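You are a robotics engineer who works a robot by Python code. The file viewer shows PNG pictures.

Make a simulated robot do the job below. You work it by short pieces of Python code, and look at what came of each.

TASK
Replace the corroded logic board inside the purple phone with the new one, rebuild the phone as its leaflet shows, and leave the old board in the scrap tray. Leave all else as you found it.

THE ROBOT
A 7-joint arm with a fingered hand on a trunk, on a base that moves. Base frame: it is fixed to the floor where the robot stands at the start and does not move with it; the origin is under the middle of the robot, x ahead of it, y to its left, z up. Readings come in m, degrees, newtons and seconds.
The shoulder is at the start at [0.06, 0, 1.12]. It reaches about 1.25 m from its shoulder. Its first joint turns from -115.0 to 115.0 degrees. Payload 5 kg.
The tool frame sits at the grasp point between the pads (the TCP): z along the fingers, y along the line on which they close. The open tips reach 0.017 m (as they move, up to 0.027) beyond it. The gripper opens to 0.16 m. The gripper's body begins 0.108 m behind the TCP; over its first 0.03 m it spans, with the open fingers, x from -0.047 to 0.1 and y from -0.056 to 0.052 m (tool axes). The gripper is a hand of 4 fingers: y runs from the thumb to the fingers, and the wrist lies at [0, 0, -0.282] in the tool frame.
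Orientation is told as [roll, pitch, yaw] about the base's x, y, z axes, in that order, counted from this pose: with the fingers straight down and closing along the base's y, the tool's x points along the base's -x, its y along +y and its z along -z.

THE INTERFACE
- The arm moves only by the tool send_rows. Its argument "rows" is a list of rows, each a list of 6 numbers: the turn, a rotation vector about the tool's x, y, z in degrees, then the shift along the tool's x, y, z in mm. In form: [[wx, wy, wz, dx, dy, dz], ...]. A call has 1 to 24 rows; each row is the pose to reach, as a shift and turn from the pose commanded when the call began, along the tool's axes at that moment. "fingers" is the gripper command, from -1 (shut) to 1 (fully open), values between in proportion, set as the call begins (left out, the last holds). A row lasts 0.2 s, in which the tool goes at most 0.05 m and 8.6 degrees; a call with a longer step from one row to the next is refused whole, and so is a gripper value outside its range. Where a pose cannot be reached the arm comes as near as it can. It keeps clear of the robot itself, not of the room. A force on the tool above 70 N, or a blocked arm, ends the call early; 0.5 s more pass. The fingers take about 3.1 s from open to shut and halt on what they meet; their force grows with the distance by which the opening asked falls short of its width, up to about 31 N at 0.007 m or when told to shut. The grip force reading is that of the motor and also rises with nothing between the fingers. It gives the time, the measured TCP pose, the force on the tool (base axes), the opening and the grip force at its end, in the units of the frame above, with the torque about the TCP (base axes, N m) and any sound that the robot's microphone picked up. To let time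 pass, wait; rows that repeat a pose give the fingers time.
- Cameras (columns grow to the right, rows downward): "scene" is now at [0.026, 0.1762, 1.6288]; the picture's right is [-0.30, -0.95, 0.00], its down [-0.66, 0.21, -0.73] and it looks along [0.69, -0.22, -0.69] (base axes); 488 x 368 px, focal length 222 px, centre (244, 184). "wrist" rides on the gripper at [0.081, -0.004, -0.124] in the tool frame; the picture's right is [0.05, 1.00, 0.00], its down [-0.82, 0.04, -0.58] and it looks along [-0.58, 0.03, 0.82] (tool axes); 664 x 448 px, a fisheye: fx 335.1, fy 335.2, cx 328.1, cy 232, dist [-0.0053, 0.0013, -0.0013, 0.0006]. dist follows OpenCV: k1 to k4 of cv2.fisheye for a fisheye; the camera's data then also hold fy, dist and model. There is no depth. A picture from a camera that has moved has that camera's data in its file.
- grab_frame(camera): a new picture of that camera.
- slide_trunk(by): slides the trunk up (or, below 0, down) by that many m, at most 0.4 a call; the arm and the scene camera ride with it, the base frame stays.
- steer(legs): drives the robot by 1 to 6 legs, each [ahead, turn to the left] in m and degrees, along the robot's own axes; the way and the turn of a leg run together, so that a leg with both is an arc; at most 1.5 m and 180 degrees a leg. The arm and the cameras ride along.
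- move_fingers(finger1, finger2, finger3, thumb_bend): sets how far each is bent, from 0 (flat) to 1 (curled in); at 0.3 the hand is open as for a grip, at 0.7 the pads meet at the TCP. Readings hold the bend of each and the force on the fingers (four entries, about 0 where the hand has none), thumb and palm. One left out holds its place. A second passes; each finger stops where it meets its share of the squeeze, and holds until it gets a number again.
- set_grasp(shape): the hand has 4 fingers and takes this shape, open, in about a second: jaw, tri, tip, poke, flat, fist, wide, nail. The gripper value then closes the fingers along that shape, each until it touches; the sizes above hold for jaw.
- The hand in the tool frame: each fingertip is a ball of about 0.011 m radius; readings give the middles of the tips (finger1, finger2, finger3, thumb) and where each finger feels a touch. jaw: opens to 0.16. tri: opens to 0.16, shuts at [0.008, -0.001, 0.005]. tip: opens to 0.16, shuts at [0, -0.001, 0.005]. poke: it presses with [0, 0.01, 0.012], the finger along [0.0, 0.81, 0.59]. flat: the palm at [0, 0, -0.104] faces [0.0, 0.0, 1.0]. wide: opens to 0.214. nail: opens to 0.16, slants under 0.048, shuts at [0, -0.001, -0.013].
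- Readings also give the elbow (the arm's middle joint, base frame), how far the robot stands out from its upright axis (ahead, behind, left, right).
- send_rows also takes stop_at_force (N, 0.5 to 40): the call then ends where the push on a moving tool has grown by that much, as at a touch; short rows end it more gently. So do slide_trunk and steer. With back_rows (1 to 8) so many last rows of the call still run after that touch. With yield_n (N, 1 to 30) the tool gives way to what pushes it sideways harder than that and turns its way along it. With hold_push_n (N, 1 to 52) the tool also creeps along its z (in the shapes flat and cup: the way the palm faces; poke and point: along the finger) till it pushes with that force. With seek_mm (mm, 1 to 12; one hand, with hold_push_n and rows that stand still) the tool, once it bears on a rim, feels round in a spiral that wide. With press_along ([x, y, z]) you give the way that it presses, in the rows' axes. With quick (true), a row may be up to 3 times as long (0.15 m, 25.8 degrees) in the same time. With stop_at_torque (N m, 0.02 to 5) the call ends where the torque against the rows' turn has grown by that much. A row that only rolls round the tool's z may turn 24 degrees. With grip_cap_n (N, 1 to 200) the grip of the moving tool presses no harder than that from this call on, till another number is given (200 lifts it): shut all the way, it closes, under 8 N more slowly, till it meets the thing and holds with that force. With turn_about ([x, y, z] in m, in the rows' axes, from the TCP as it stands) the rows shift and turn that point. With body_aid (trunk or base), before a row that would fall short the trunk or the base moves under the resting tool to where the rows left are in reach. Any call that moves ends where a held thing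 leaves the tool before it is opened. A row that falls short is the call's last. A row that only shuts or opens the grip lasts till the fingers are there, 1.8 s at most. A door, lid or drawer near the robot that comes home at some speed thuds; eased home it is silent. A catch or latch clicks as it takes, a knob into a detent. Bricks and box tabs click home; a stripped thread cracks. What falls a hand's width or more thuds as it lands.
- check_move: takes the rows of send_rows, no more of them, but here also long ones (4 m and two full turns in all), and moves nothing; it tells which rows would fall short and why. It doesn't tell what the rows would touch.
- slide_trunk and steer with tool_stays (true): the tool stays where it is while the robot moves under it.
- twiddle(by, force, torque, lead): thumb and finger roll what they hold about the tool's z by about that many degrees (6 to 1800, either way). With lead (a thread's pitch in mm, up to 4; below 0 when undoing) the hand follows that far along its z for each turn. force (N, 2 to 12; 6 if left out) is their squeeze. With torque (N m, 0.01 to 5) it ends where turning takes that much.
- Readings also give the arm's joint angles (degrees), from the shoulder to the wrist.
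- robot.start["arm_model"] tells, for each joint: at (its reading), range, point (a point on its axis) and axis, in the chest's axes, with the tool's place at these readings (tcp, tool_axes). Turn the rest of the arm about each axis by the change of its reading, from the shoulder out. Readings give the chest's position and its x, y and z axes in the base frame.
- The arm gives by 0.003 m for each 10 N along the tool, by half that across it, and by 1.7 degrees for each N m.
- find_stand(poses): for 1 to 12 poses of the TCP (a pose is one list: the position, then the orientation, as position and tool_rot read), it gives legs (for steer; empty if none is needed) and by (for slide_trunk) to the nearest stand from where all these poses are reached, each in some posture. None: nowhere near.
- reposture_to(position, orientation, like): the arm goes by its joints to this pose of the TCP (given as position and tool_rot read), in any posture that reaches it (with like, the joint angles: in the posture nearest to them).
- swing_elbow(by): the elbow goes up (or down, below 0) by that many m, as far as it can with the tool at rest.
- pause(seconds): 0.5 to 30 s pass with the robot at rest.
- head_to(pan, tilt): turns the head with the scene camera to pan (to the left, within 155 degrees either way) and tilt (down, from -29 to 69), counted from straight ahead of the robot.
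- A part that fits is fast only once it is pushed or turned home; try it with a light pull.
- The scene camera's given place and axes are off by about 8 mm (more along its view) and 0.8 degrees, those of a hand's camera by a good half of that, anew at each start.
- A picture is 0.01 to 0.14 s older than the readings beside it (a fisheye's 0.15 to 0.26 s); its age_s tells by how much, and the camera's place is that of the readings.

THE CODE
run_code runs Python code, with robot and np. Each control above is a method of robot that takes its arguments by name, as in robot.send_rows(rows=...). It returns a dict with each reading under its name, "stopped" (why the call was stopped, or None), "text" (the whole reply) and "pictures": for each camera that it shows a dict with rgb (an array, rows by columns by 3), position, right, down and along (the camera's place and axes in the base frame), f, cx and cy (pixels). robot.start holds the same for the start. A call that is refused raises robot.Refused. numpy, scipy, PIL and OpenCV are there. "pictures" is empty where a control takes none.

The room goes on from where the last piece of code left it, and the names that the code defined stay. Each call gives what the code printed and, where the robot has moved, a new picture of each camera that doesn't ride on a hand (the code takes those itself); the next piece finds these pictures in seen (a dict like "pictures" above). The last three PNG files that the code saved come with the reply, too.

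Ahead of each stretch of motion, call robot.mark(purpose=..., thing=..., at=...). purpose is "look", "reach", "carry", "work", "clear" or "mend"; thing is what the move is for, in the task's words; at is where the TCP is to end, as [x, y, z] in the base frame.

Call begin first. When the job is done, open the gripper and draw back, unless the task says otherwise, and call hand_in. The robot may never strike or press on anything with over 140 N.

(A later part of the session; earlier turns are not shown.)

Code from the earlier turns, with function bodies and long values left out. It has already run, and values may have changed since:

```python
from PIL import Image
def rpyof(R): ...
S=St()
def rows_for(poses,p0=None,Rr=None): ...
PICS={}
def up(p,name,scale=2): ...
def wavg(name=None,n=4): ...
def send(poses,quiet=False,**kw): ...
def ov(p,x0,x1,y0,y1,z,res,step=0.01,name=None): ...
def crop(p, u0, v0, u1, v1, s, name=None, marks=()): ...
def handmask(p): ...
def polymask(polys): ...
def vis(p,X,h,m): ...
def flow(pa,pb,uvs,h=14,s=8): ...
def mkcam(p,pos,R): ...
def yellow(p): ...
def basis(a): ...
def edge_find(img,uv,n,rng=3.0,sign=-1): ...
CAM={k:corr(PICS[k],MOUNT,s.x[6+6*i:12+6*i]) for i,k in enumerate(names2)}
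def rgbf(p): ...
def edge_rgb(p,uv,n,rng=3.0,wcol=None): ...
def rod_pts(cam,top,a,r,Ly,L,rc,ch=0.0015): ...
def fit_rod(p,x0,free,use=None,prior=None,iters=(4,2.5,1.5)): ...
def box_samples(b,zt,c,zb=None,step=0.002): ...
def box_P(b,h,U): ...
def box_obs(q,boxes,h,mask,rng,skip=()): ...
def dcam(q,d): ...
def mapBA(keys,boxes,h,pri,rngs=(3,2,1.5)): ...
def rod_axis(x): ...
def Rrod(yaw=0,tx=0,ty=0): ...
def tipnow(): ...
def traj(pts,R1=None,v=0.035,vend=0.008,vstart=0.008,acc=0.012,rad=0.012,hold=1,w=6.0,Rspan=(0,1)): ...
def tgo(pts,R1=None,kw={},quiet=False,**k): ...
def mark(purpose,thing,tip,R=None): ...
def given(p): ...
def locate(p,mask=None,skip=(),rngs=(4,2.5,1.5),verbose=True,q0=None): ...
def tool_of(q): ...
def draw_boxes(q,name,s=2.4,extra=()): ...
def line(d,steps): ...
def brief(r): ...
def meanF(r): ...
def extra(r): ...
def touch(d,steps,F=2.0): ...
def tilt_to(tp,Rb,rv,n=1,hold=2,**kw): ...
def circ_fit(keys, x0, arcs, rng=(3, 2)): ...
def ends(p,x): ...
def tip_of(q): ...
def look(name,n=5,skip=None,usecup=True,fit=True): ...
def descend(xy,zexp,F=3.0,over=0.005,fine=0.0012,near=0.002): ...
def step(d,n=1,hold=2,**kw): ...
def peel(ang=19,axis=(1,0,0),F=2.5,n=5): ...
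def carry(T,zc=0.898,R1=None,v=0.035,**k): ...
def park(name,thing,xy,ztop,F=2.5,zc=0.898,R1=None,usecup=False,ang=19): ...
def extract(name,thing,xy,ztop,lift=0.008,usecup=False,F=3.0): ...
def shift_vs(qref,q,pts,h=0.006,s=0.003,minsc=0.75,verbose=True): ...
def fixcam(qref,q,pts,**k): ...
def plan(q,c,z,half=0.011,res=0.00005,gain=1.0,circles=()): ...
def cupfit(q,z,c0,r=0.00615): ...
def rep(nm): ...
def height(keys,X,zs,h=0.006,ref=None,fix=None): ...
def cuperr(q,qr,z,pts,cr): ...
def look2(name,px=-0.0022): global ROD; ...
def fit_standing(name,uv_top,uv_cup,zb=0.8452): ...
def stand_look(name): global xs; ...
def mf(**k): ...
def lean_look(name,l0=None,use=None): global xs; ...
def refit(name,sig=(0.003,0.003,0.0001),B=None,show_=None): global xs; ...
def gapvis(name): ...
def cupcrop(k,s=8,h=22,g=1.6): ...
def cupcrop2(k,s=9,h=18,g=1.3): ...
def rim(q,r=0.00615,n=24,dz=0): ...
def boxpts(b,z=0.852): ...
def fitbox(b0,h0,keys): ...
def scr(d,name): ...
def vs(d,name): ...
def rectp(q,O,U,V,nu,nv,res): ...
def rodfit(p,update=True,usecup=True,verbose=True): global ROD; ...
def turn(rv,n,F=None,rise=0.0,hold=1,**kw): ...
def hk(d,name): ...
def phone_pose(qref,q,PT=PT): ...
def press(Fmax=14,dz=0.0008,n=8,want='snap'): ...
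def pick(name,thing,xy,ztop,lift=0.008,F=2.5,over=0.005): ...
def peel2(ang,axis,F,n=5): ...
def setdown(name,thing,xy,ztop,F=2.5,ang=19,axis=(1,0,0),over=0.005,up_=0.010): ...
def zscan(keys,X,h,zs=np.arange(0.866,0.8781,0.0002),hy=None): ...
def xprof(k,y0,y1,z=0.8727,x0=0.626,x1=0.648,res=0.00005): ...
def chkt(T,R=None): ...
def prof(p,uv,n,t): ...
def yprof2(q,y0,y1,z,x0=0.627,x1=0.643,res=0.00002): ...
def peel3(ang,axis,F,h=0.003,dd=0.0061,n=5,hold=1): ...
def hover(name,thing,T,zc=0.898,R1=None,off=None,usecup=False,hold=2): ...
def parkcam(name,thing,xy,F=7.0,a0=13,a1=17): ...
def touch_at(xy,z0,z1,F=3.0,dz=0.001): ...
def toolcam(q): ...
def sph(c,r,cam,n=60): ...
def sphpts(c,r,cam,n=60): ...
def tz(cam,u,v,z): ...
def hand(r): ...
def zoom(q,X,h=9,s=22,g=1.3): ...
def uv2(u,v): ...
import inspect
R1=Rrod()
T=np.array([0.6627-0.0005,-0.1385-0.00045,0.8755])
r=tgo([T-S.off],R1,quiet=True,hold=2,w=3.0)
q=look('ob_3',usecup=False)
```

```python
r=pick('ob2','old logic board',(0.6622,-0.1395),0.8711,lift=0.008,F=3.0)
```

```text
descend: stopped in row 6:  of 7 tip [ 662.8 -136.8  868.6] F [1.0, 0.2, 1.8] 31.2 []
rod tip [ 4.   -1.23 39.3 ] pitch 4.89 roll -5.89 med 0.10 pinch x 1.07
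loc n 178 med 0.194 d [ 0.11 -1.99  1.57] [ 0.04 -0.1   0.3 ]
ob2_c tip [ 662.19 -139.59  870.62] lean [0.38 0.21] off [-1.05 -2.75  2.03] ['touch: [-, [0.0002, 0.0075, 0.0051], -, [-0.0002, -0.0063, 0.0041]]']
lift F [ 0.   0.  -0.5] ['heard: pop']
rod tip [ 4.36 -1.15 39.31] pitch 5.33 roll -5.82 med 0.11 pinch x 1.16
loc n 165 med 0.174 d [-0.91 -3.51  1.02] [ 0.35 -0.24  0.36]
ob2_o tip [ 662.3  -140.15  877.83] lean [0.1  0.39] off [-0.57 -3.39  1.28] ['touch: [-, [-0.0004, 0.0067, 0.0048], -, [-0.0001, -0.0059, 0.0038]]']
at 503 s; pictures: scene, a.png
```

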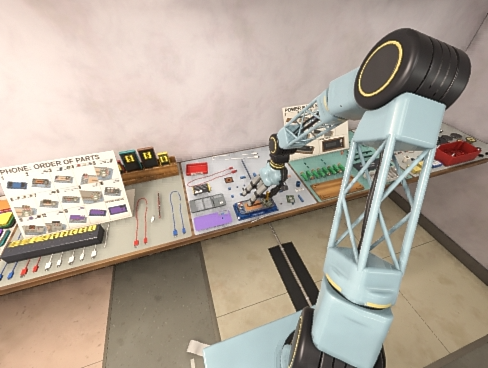

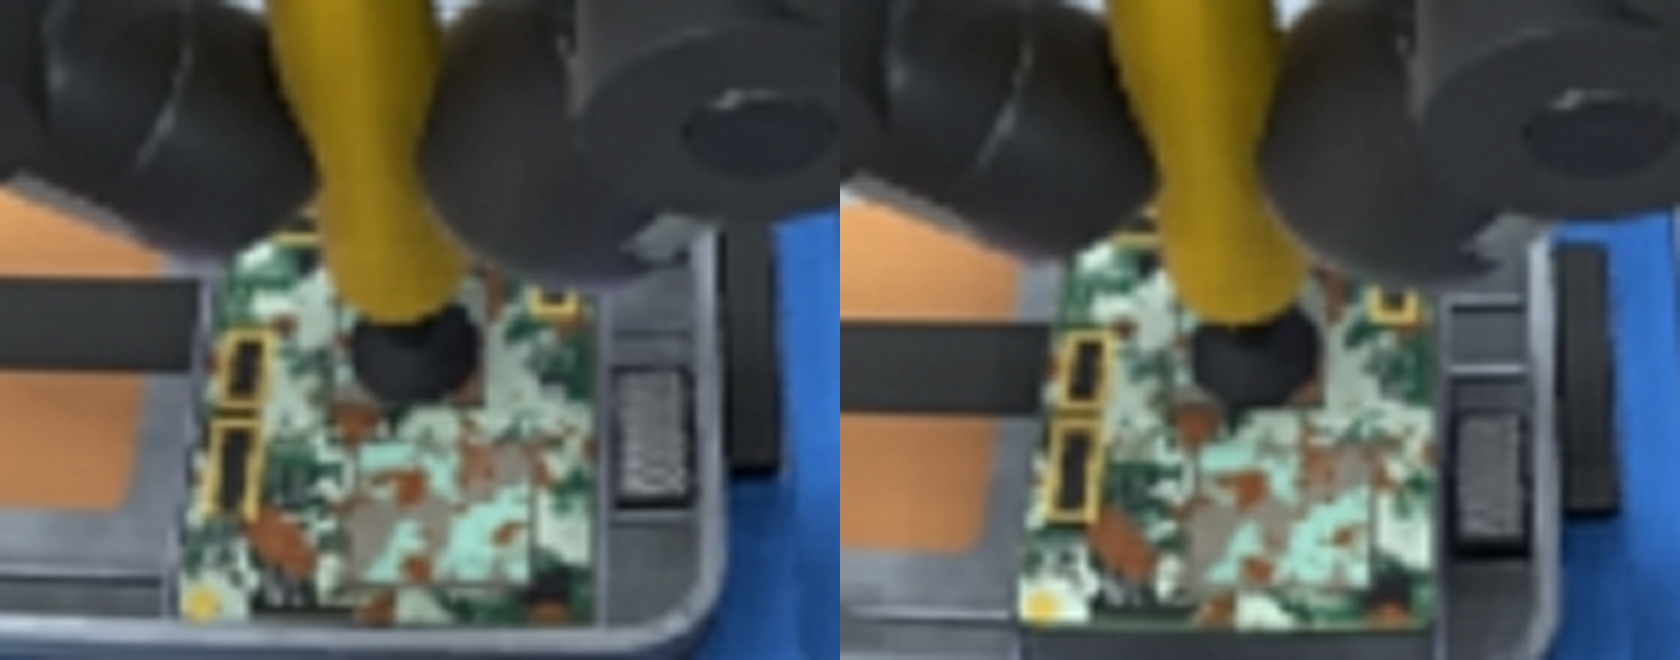

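```python
ims=[]
for n in ['bat_ph','bat_r','mid_h']:
    q=CAM.get(n) or PICS.get(n)
    print(n,np.round(q['position'],3))
up(CAM['bat_r'],'a.png'); up(CAM['bat_ph'],'b.png')
ov(CAM['bat_r'],0.88,1.14,0.0,0.26,0.8435,0.0003,0.02,'c.png')
```

```text
bat_ph [0.763 0.113 1.026]
bat_r [0.765 0.062 1.008]
mid_h [0.657 0.084 1.021]
at 503 s; pictures: a.png, b.png, c.png
```

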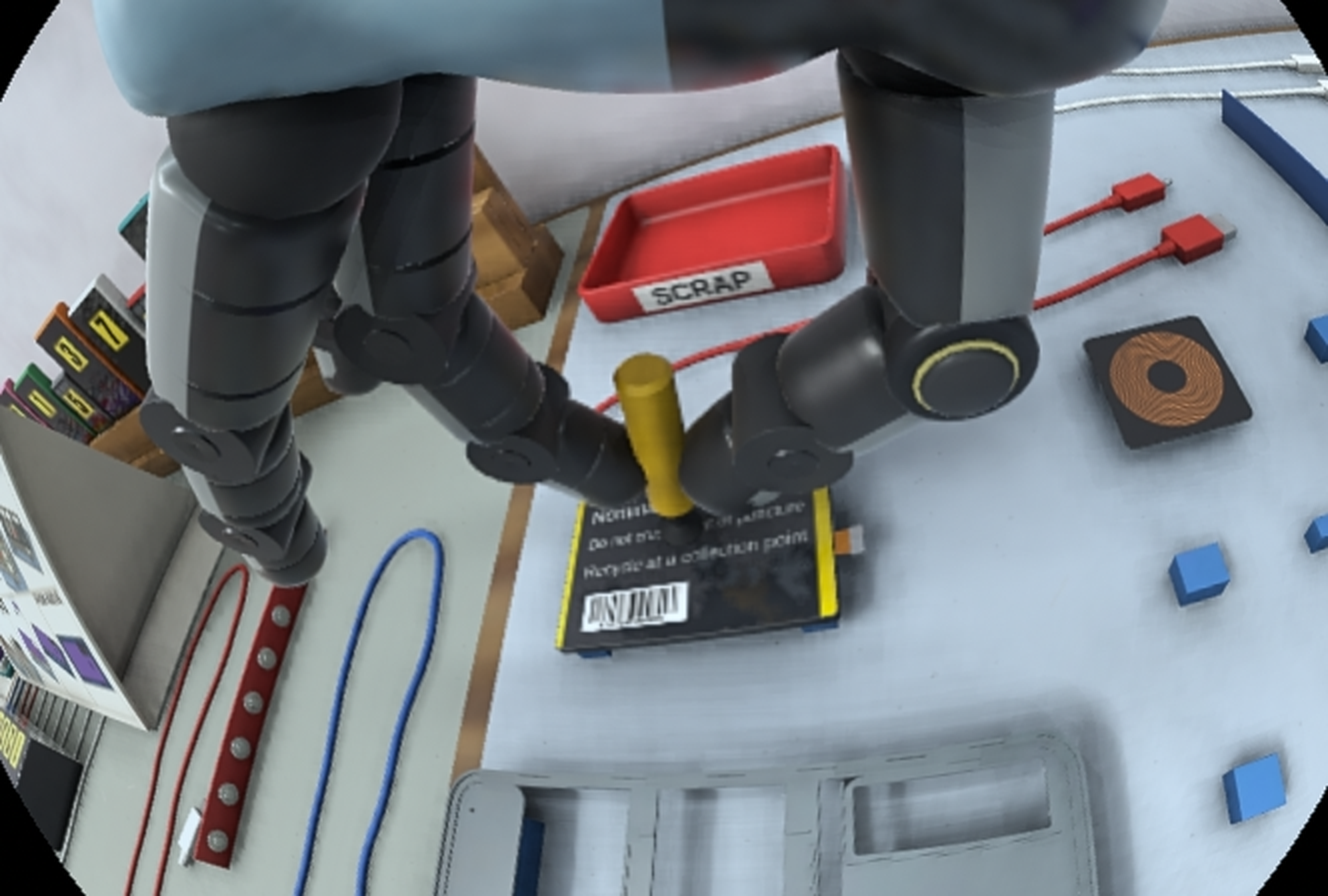

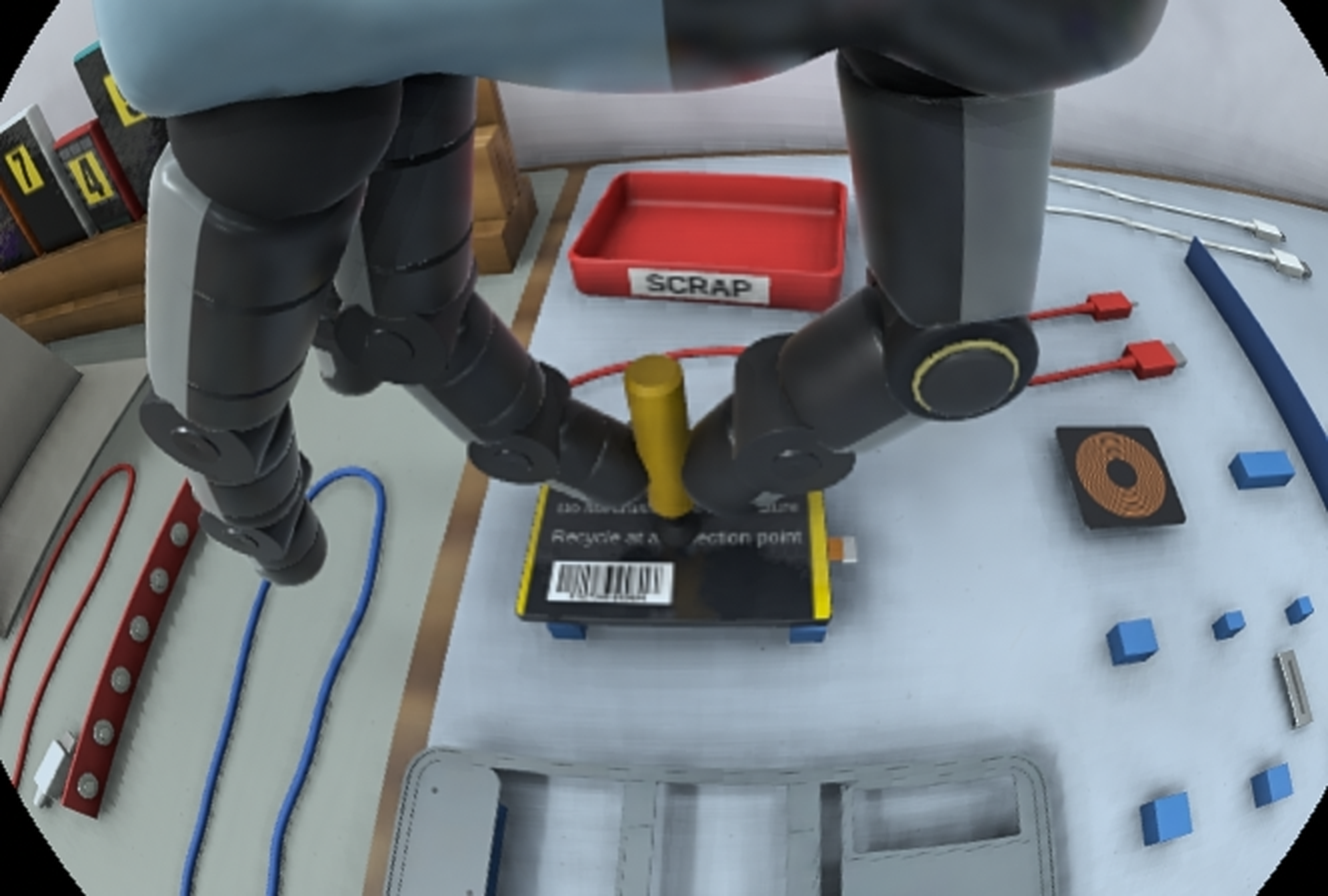

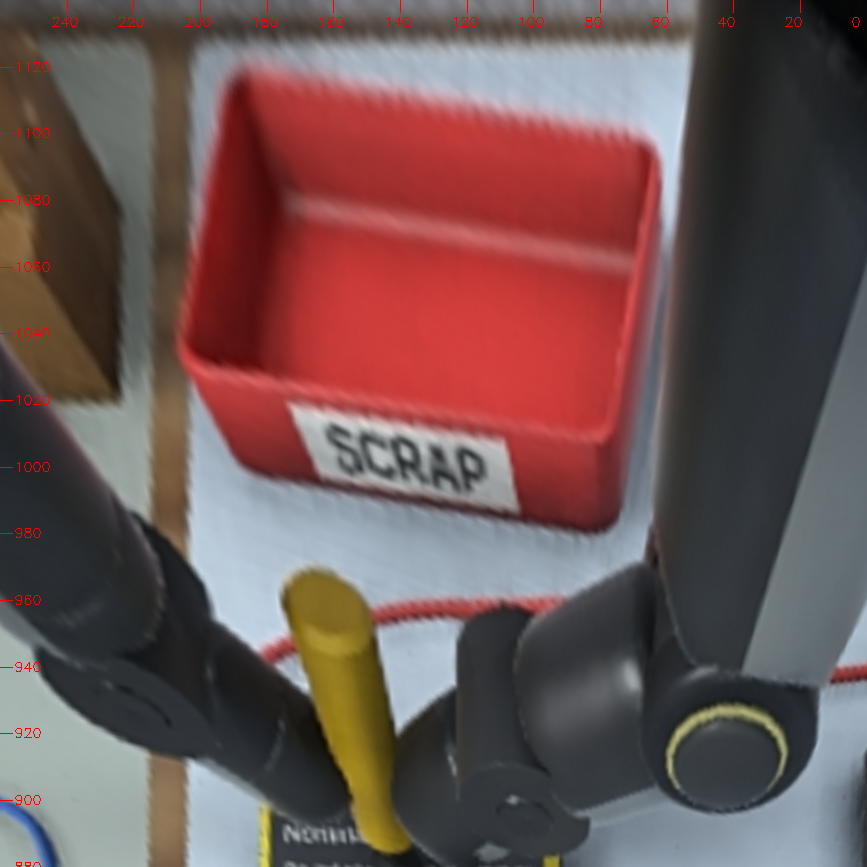

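```python
print(S.last['text'])
for T,yaw,ty in [((1.03,0.11,0.849),0,0),((1.03,0.11,0.849),0,-8),((1.03,0.11,0.849),0,-18),((1.03,0.11,0.89),0,-8),((1.02,0.10,0.849),30,-5),((1.02,0.10,0.849),30,-18)]:
    R=Rrod(yaw,0,ty); print(yaw,ty,np.round(R@S.ax,2)); chkt(T,R)
```

```text
clock: 503.2
position: [0.6637, -0.1402, 0.9159]
tool_rot: [5.9, -5.1, -0.3]
force: [-0.2, 0.2, -0.5]
mean force: [0.0, 0.02, -0.17]
ft_torque: [-0.02, 0.01, 0.03]
width: 0.0099
finger_force: 31.1
shape: tip
bend: [0.27, 0.69, 0.18, 0.68]
finger forces: [0.0, 28.8, 0.0, 0.0, 28.9, 0.0]
fingertips: [[0.0298, 0.0951, 0.0052], [0.0001, 0.0134, 0.0048], [-0.029, 0.1035, 0.0022], [0.0, -0.015, 0.0038]]
touch: [-, [-0.0004, 0.0067, 0.0048], -, [-0.0001, -0.0059, 0.0038]]
joint angles: [41.5, 33.6, 31.6, 112.3, -17.0, 35.8, -91.2]
elbow: [0.3048, -0.1831, 1.5162]
joints allow a turn about the tool's z of: [330.0, -120.0]
trunk travel left (down, up): [-0.475, 0.515]
robot x, y, heading: [0.0022, 0.0025, 0.2]
stands out: [0.705, 0.31, 0.35, 0.35]
chest position: [-0.0001, 0.0016, 1.1208]
chest axes: [[1.0, 0.0, -0.0001], [0.0, 1.0, 0.0], [0.0001, 0.0, 1.0]]
head pan, tilt: [-17.7, 43.5]
heard: pop
0 0 [-0. -0. -1.]
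[1.03  0.11  0.849] every row is in reach | fingertips at the last pose, as now bent (base frame): [[1.002, 0.204, 0.889], [1.032, 0.123, 0.883], [1.061, 0.212, 0.898], [1.032, 0.094, 0.882]]
0 -8 [ 0.14 -0.   -0.99]
[1.03  0.11  0.849] every row is in reach | fingertips at the last pose, as now bent (base frame): [[0.996, 0.204, 0.884], [1.027, 0.123, 0.883], [1.054, 0.212, 0.902], [1.027, 0.094, 0.882]]
0 -18 [ 0.31 -0.   -0.95]
[1.03  0.11  0.849] every row is in reach | fingertips at the last pose, as now bent (base frame): [[0.99, 0.204, 0.878], [1.021, 0.124, 0.882], [1.044, 0.212, 0.905], [1.021, 0.094, 0.881]]
0 -8 [ 0.14 -0.   -0.99]
[1.03 0.11 0.89] every row is in reach | fingertips at the last pose, as now bent (base frame): [[0.996, 0.204, 0.925], [1.027, 0.124, 0.924], [1.054, 0.212, 0.943], [1.027, 0.094, 0.923]]
30 -5 [ 0.09 -0.   -1.  ]
[1.02  0.1   0.849] every row is in reach | fingertips at the last pose, as now bent (base frame): [[0.946, 0.167, 0.882], [1.013, 0.113, 0.883], [0.993, 0.203, 0.896], [1.027, 0.087, 0.883]]
30 -18 [ 0.31 -0.   -0.95]
[1.02  0.1   0.849] every row is in reach | fingertips at the last pose, as now bent (base frame): [[0.94, 0.167, 0.865], [1.005, 0.113, 0.88], [0.983, 0.203, 0.888], [1.019, 0.087, 0.883]]
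at 503 s; pictures: scene
```

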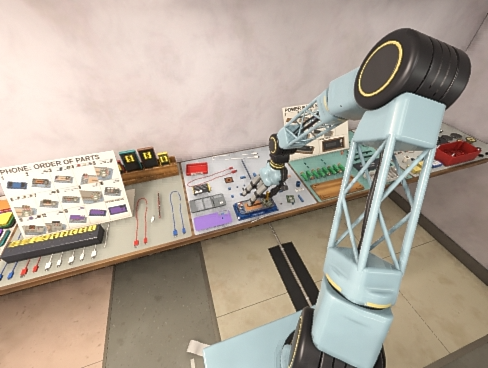

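```python
qe=CAM['ob2_o']
R1=Rrod(28); T=np.array([1.028,0.116,0.872]); S.off=np.array([-0.001,-0.001,0.0015])
mark('carry','old logic board',[1.028,0.116,0.849],R1)
r=carry(T,0.897,R1,v=0.04,hold=1); print(r['stopped'],extra(r),r['force'])
p=wavg('tray_h',3); up(p,'a.png')
ov(p,0.94,1.12,0.03,0.26,0.8625,0.0003,0.02,'b.png')
```

```text
None ['out of reach, approached as far as the arm can: row 15 (row 15: the arm is stretched; short by 0.019 m and 0.0 degrees)'] [-0.2, 0.1, -1.3]
at 507 s; pictures: scene, a.png, b.png
```

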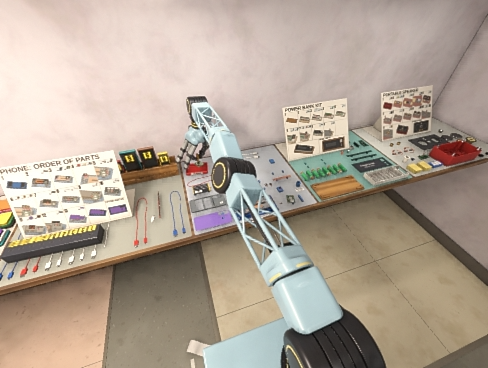

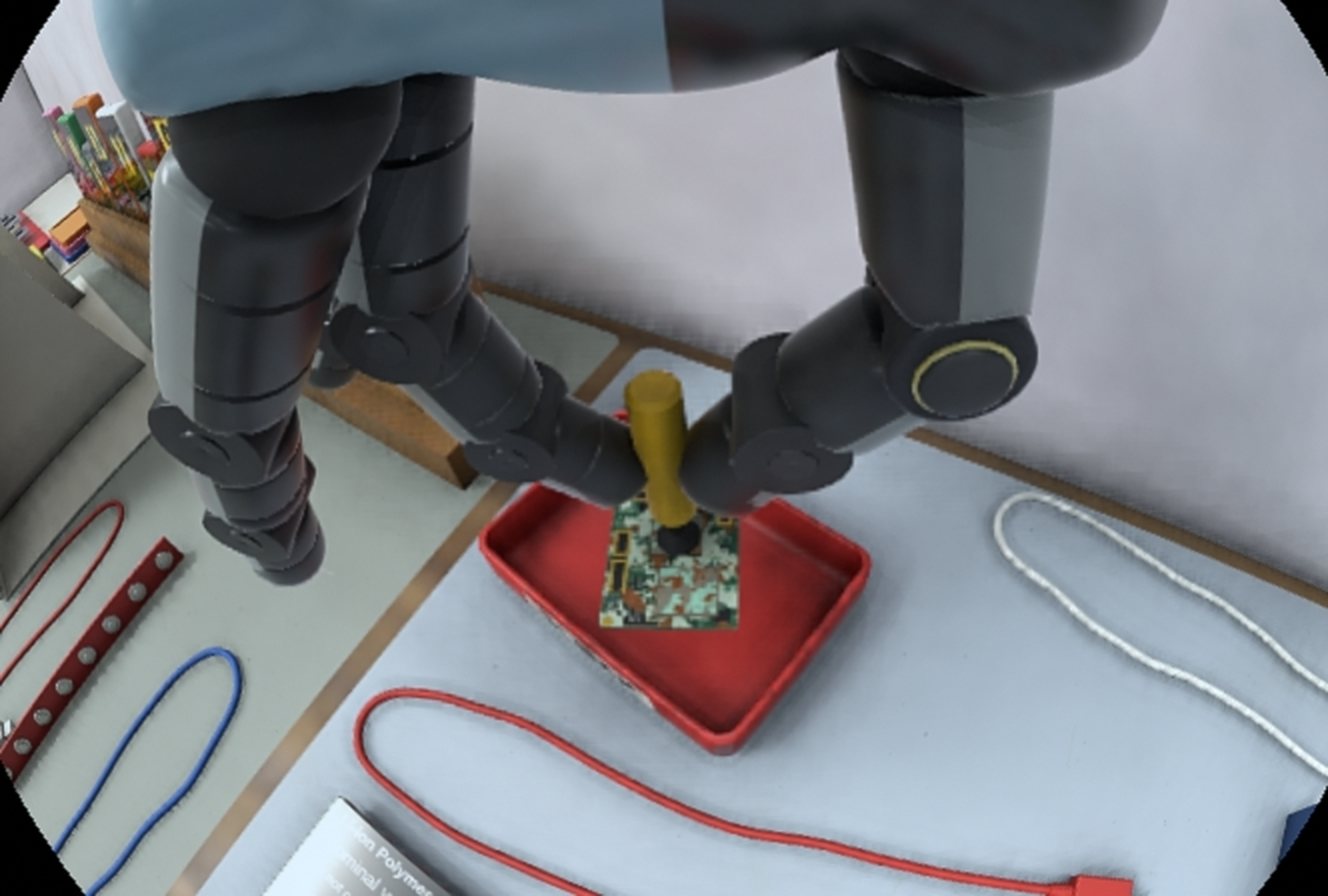

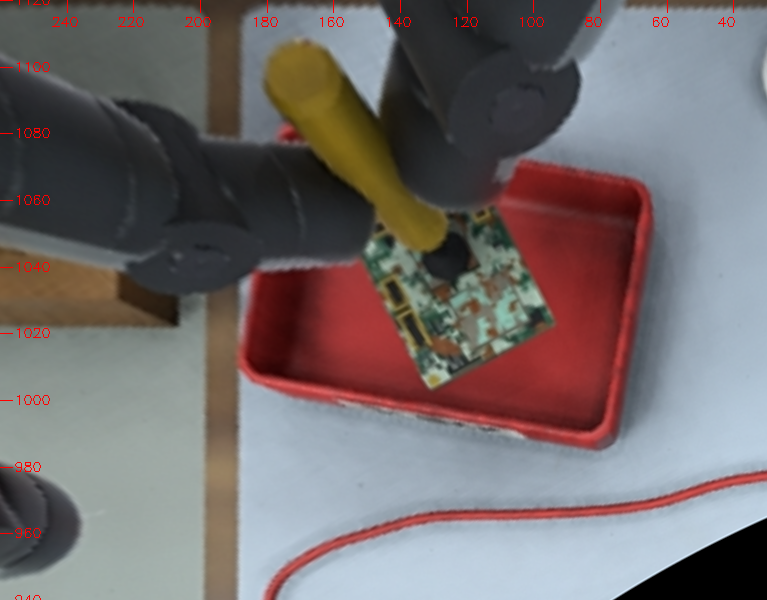

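```python
print(S.last['text']); print(tipnow(),rpyof(S.R),rpyof(Rrod(28)))
rodfit(p,usecup=False)
t,a=tip_of(p); print('tip by raw cam',t,a)
for T,tx,ty in [((1.028,0.116,0.849),0,0),((1.028,0.116,0.872),0,0),((1.028,0.116,0.872),0,-4),((1.028,0.116,0.849),0,-4),((1.028,0.116,0.852),19,0),((1.028,0.116,0.852),19,-4),((1.028,0.116,0.875),19,-4)]:
    R=Rrod(28,tx,ty); print(tx,ty); chkt(T,R)
```

```text
clock: 507.2
position: [1.0251, 0.1103, 0.9362]
tool_rot: [5.8, -5.1, 27.6]
force: [-0.2, 0.1, -1.3]
ft_torque: [-0.02, 0.0, -0.02]
width: 0.0099
finger_force: 31.1
shape: tip
bend: [0.27, 0.69, 0.18, 0.68]
finger forces: [0.0, 28.3, 0.0, 0.0, 28.1, 0.0]
fingertips: [[0.0298, 0.0951, 0.0052], [0.0001, 0.0134, 0.0048], [-0.029, 0.1035, 0.0022], [0.0, -0.015, 0.0038]]
touch: [-, [0.0, 0.007, 0.0047], -, [0.0012, -0.0061, 0.0034]]
joint angles: [-2.2, 80.4, 27.0, 9.2, -19.4, 88.7, -111.4]
elbow: [0.5545, 0.0424, 1.1635]
out of reach, approached as far as the arm can: row 15 (row 15: the arm is stretched; short by 0.019 m and 0.0 degrees)
joints allow a turn about the tool's z of: [280.0, -60.0]
trunk travel left (down, up): [-0.475, 0.515]
robot x, y, heading: [0.0022, 0.0025, 0.2]
stands out: [1.078, 0.31, 0.35, 0.35]
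chest position: [0.0003, 0.0026, 1.1181]
chest axes: [[1.0, 0.0, -0.0002], [0.0, 1.0, -0.0002], [0.0002, 0.0002, 1.0]]
head pan, tilt: [-17.7, 43.5]
[1.023  0.1124 0.8967] [ 5.8 -5.1 27.6] [ 5.7976 -5.2868 27.7321]
rod tip [ 4.25 -1.12 39.28] pitch 5.77 roll -5.63 med 0.13 pinch x 0.80
tip by raw cam [1.0304 0.1166 0.8874] [-0.0073 -0.0037 -1.    ]
0 0
[1.028 0.116 0.849] every row is in reach | fingertips at the last pose, as now bent (base frame): [[0.959, 0.184, 0.886], [1.024, 0.127, 0.881], [1.008, 0.218, 0.896], [1.037, 0.101, 0.88]]
0 0
[1.028 0.116 0.872] every row is in reach | fingertips at the last pose, as now bent (base frame): [[0.959, 0.184, 0.909], [1.024, 0.127, 0.904], [1.008, 0.218, 0.919], [1.037, 0.101, 0.903]]
0 -4
[1.028 0.116 0.872] every row is in reach | fingertips at the last pose, as now bent (base frame): [[0.956, 0.184, 0.904], [1.021, 0.127, 0.904], [1.004, 0.218, 0.917], [1.035, 0.101, 0.904]]
0 -4
[1.028 0.116 0.849] every row is in reach | fingertips at the last pose, as now bent (base frame): [[0.956, 0.184, 0.881], [1.021, 0.127, 0.88], [1.004, 0.218, 0.894], [1.035, 0.101, 0.881]]
19 0
[1.028 0.116 0.852] every row is in reach | fingertips at the last pose, as now bent (base frame): [[0.959, 0.167, 0.909], [1.024, 0.114, 0.885], [1.008, 0.196, 0.929], [1.037, 0.09, 0.876]]
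19 -4
[1.028 0.116 0.852] every row is in reach | fingertips at the last pose, as now bent (base frame): [[0.955, 0.167, 0.904], [1.021, 0.114, 0.885], [1.002, 0.196, 0.928], [1.035, 0.091, 0.877]]
19 -4
[1.028 0.116 0.875] every row is in reach | fingertips at the last pose, as now bent (base frame): [[0.955, 0.167, 0.927], [1.021, 0.114, 0.908], [1.002, 0.196, 0.951], [1.035, 0.09, 0.9]]
at 507 s; pictures: scene
```

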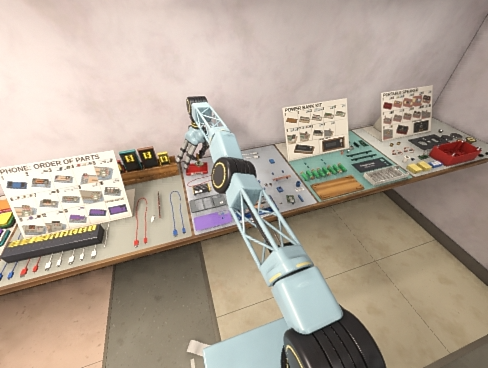

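```python
g=robot.grab_frame(camera='wrist'); print(g['text'][:600]); print([k for k in g.keys()])
print(robot.check_move(rows=[[0,0,0,0,0,0]])['text'])
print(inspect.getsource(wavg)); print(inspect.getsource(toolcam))
print(S.p,tool_of(p))
```

```text
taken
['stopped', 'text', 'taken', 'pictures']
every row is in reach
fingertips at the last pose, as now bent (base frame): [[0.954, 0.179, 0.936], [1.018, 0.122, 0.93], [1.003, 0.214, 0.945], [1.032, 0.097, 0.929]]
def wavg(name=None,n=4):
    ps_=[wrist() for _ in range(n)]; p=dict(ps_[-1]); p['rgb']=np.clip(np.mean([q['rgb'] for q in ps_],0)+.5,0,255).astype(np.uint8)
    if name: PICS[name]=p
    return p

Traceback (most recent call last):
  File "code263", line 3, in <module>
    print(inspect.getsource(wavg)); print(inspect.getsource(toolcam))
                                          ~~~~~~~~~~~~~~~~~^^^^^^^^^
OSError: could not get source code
at 507 s; pictures: scene
```

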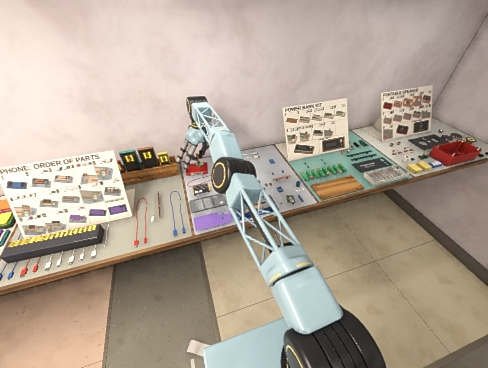

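```python
gq=given(p); print(tip_of(gq),tipnow())
gb=CAM['bat_r']
a=ov(gq,0.96,1.10,0.04,0.24,0.8625,0.0003,0.02); b=ov(gb,0.96,1.10,0.04,0.24,0.8625,0.0003,0.02)
Image.fromarray(np.hstack([a,b])).save('a.png')
```

```text
(array([1.0226, 0.112 , 0.8968]), array([-0.012 , -0.0014, -0.9999])) [1.0231 0.1125 0.8968]
at 507 s; pictures: a.png
```

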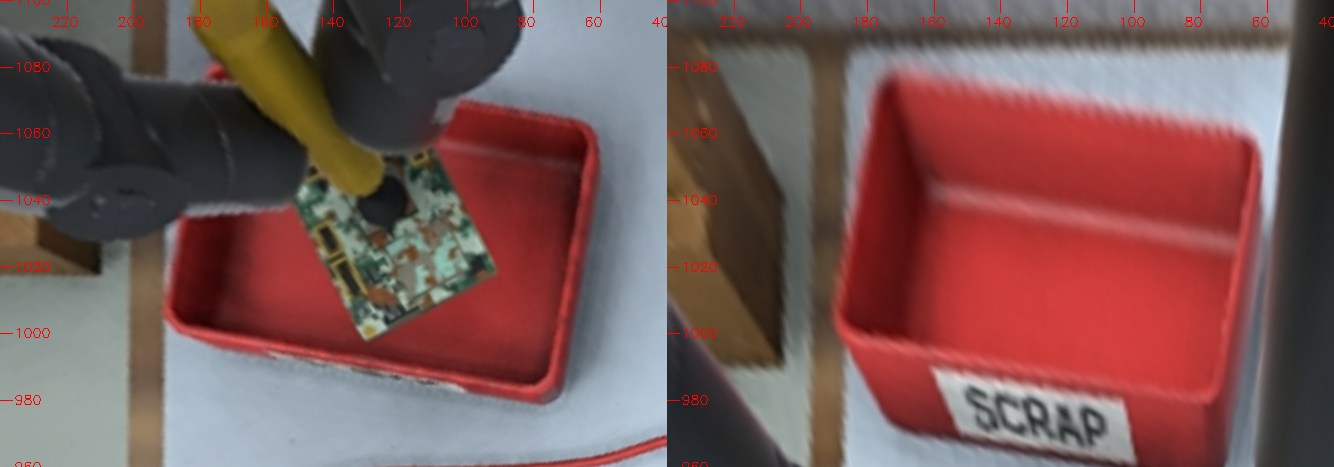

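```python
S.off=np.array([-0.0005,-0.0005,0.0005])
R1=Rrod(28,0,-3); T=np.array([1.033,0.116,0.868])
ps_=traj([T-S.off],R1,hold=0,vend=0.008)
ck=robot.check_move(rows=rows_for(ps_+[(T-S.off-[0,0,0.02]-R1@S.tip,R1)]))['text']; print(ck)
if ck.startswith('every row'):
    r=send(ps_,quiet=True); print(extra(r),r['force'])
    r=descend(T[:2],0.8485,F=2.0,over=0.005,near=0.003)
    p=wavg('tray_p',3); up(p,'a.png')
```

```text
every row is in reach
fingertips at the last pose, as now bent (base frame): [[0.962, 0.183, 0.882], [1.026, 0.126, 0.881], [1.01, 0.218, 0.895], [1.04, 0.101, 0.88]]
[] [0.1, 0.3, -1.1]
descend: stopped in row 8:  of 12 tip [1033.5  116.5  847.6] F [-0.3, 0.2, 1.2] 31.0 []
at 511 s; pictures: scene, a.png
```

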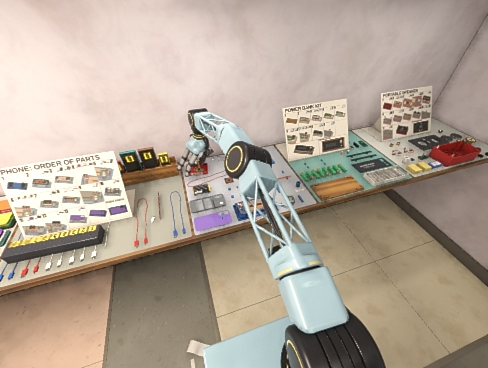

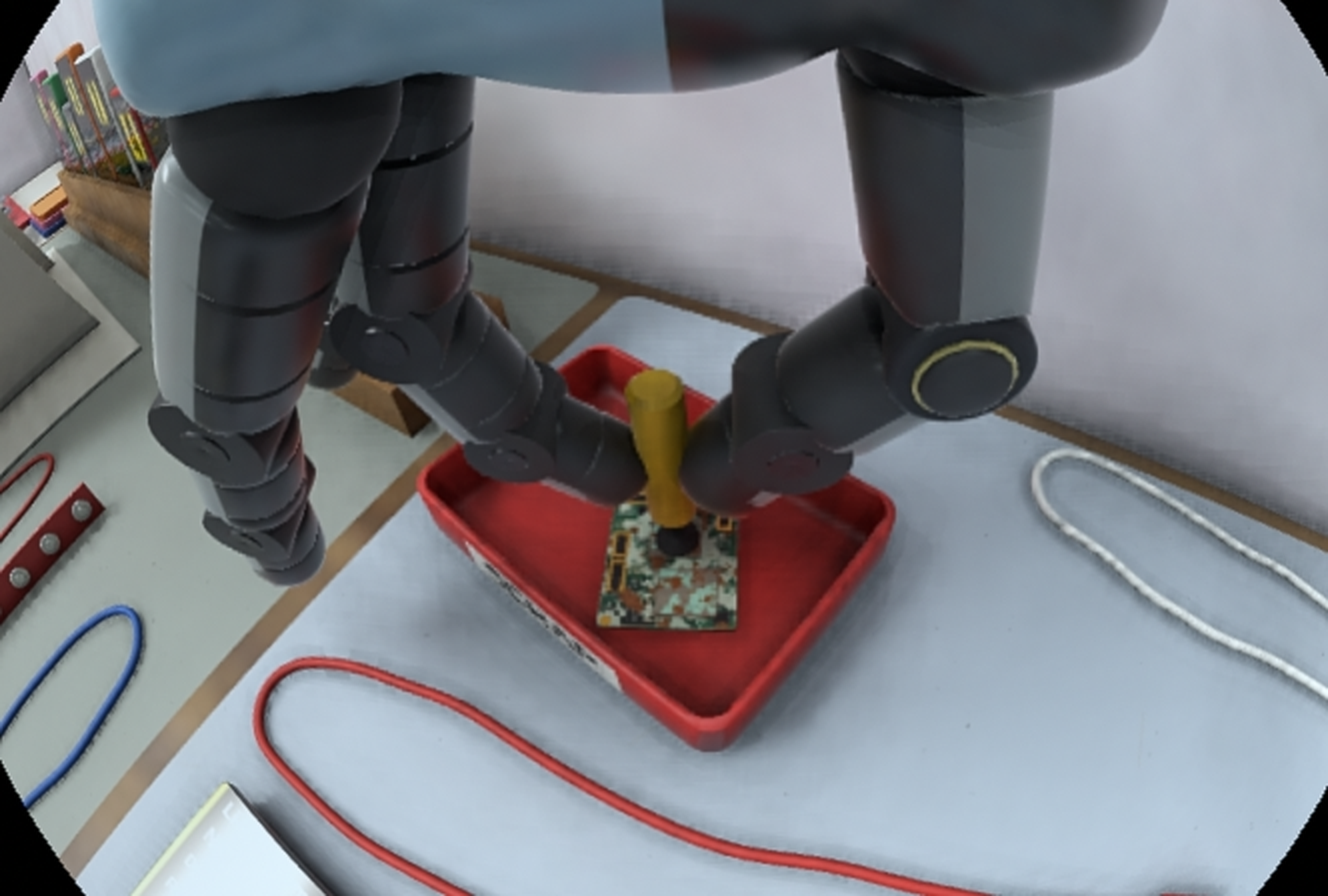

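```python
mark('clear','old logic board',[1.033,0.116,0.862])
peel2(19,(1,0,0),4.0); step([0,0,0.012],3,1)
p=wavg('tray_r',3); up(p,'a.png')
ov(CAM['ob_2'],0.60,0.72,-0.32,-0.20,0.855,0.00015,0.01,'b.png')
```

```text
peel: tip [1033.7  116.9  848.4] F [0.0, 0.0, 4.7] Tq [0.02, -0.01, -0.02] grip 30.5 []
tip [1033.7  116.9  860.4] F [ 0.8  -0.3  -0.78] Tq [0.01, -0.03, 0.0] grip 30.3 []
at 513 s; pictures: scene, a.png, b.png
```

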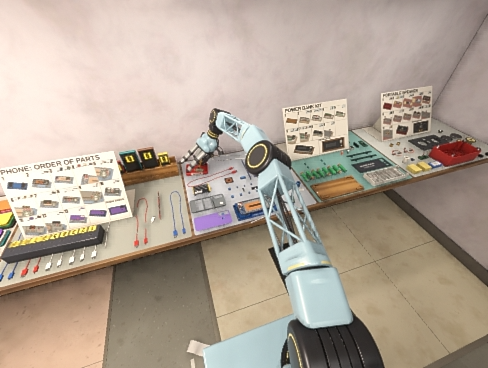

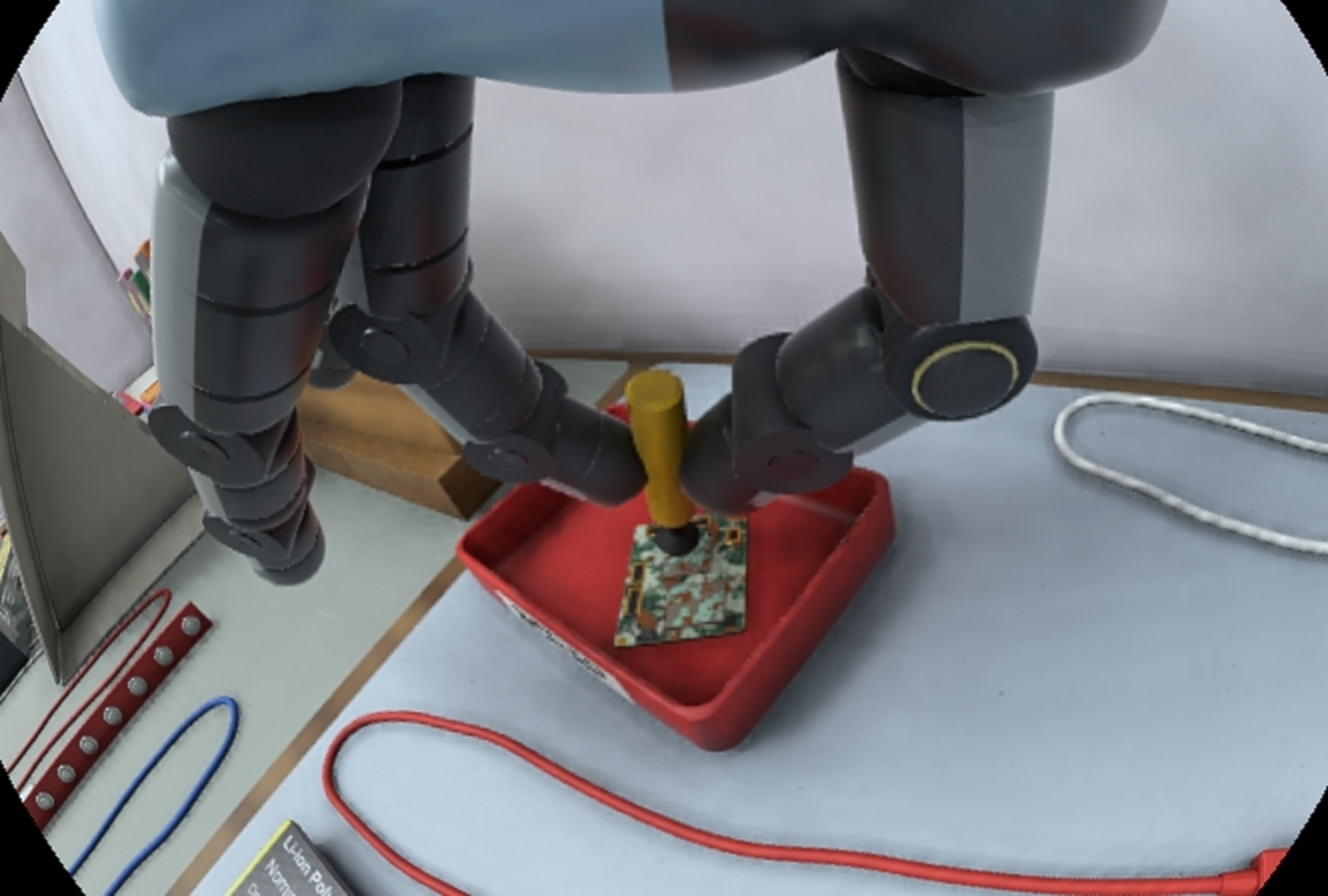

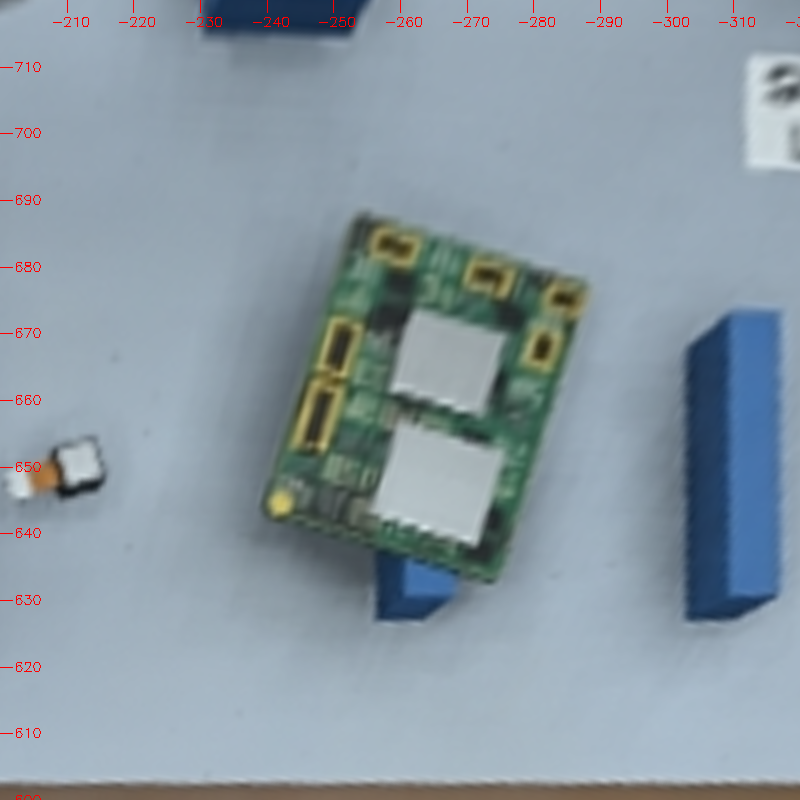

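```python
rodfit(p,usecup=False)
R1=Rrod(-16); S.off=np.array([-0.001,-0.002,0.002]); T=np.array([0.665,-0.2665,0.861])
mark('reach','new logic board',T,R1)
t0=tipnow()
ps_=traj([[t0[0]-0.004,t0[1],0.882],[0.95,0.04,0.895],[T[0]-S.off[0],T[1]-S.off[1],0.895],T-S.off],R1,v=0.04,rad=0.018,hold=2,Rspan=(0.08,0.8))
print(len(ps_),robot.check_move(rows=rows_for(ps_[:24]))['text'][:200])
r=send(ps_,quiet=True); print(extra(r),r['force'])
q=look('nb_h',usecup=False)
a=crop(q,270,210,410,320,6); b=crop(CAM['ob_3'],270,210,410,320,6)
Image.fromarray(np.hstack([a,b])).save('a.png')
ov(q,0.62,0.70,-0.32,-0.20,0.8522,0.00012,0.01,'b.png')
```

```text
rod tip [ 4.55 -1.17 39.3 ] pitch 6.38 roll -5.63 med 0.12 pinch x 0.73
20 every row is in reach
fingertips at the last pose, as now bent (base frame): [[0.663, -0.169, 0.897], [0.67, -0.255, 0.892], [0.722, -0.178, 0.907], [0.662, -0.282, 0.891]]
[] [0.3, 0.3, 0.6]
rod tip [ 4.27 -1.15 39.27] pitch 6.32 roll -5.43 med 0.12 pinch x 0.49
loc n 159 med 0.147 d [ 0.15 -0.13  0.73] [-0.16 -0.08  0.15]
nb_h tip [ 666.33 -266.5   856.53] lean [0.16 0.27] off [ 0.05 -1.95 -2.53] ['touch: [-, [-0.0001, 0.0079, 0.004], -, [-0.0001, -0.0058, 0.0043]]']
at 517 s; pictures: scene, a.png, b.png
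```

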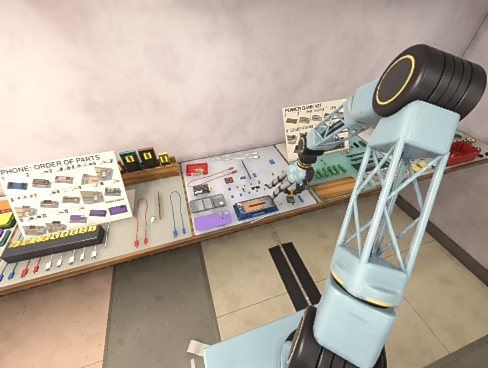

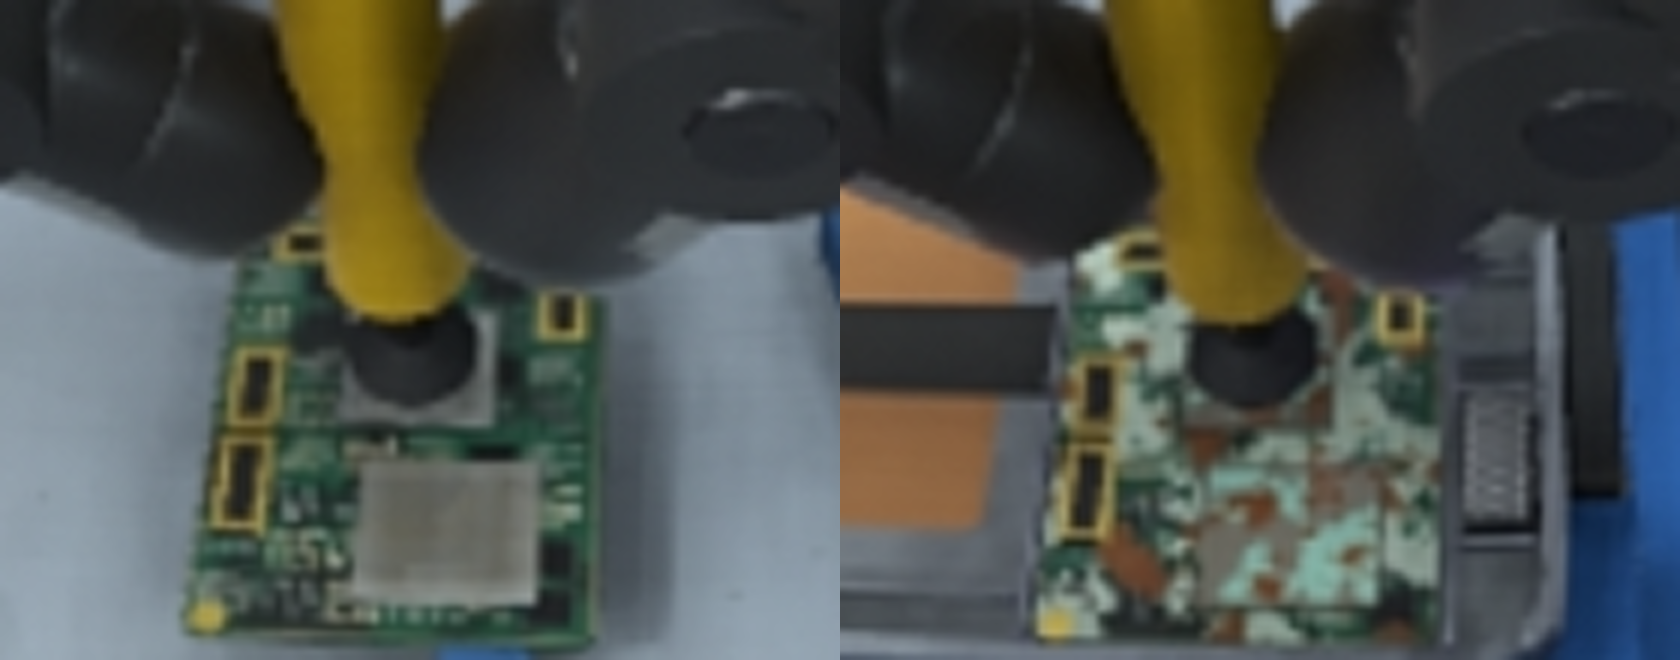

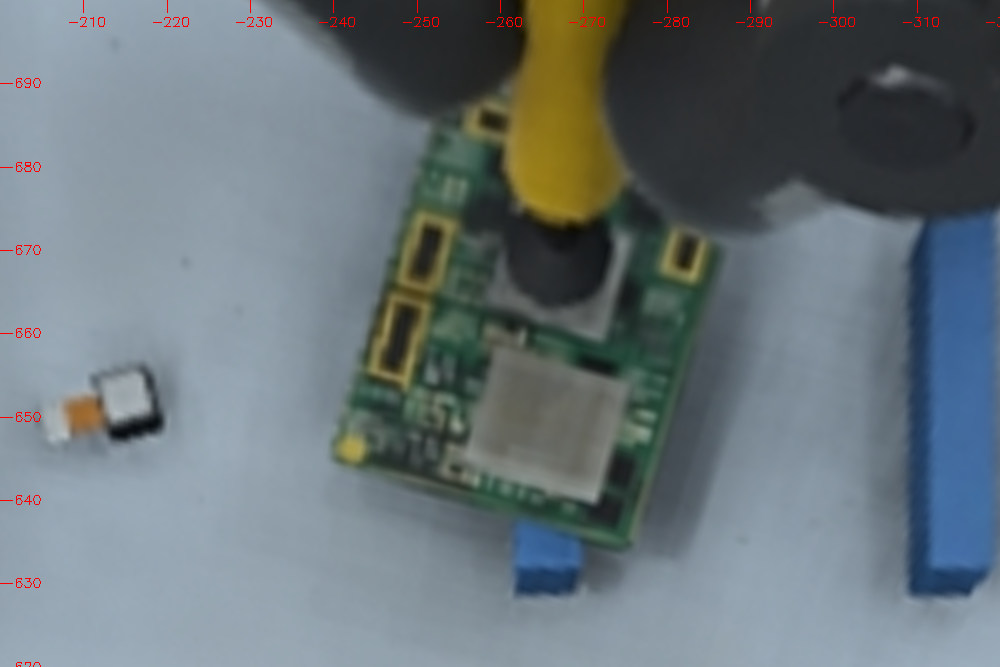

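```python
r=pick('nb','new logic board',(0.6666,-0.2668),0.8538,lift=0.008,F=3.0)
```

```text
descend: stopped in row 6:  of 7 tip [ 666.5 -264.8  852.5] F [0.2, 0.4, 1.2] 31.1 []
rod tip [ 4.21 -1.04 39.28] pitch 6.41 roll -5.30 med 0.17 pinch x 0.37
loc n 163 med 0.148 d [-0.65 -0.84  1.08] [-0.25 -0.19  0.09]
nb_c tip [ 666.57 -266.84  854.15] lean [0.12 0.37] off [-0.07 -2.07  1.67] ['touch: [-, [-0.0001, 0.0065, 0.0039], -, [0.0005, -0.0061, 0.0043]]']
lift F [-0.3  0.1 -0.6] []
rod tip [ 4.12 -1.1  39.28] pitch 6.07 roll -5.35 med 0.18 pinch x 0.49
loc n 158 med 0.135 d [ 0.83 -0.94  0.12] [-0.12 -0.22 -0.03]
nb_o tip [ 667.1  -267.14  862.12] lean [0.45 0.23] off [ 0.39 -2.29  1.64] ['touch: [-, [0.0001, 0.0064, 0.0044], -, [-0.0006, -0.0065, 0.0041]]']
at 520 s; pictures: scene, a.png
```

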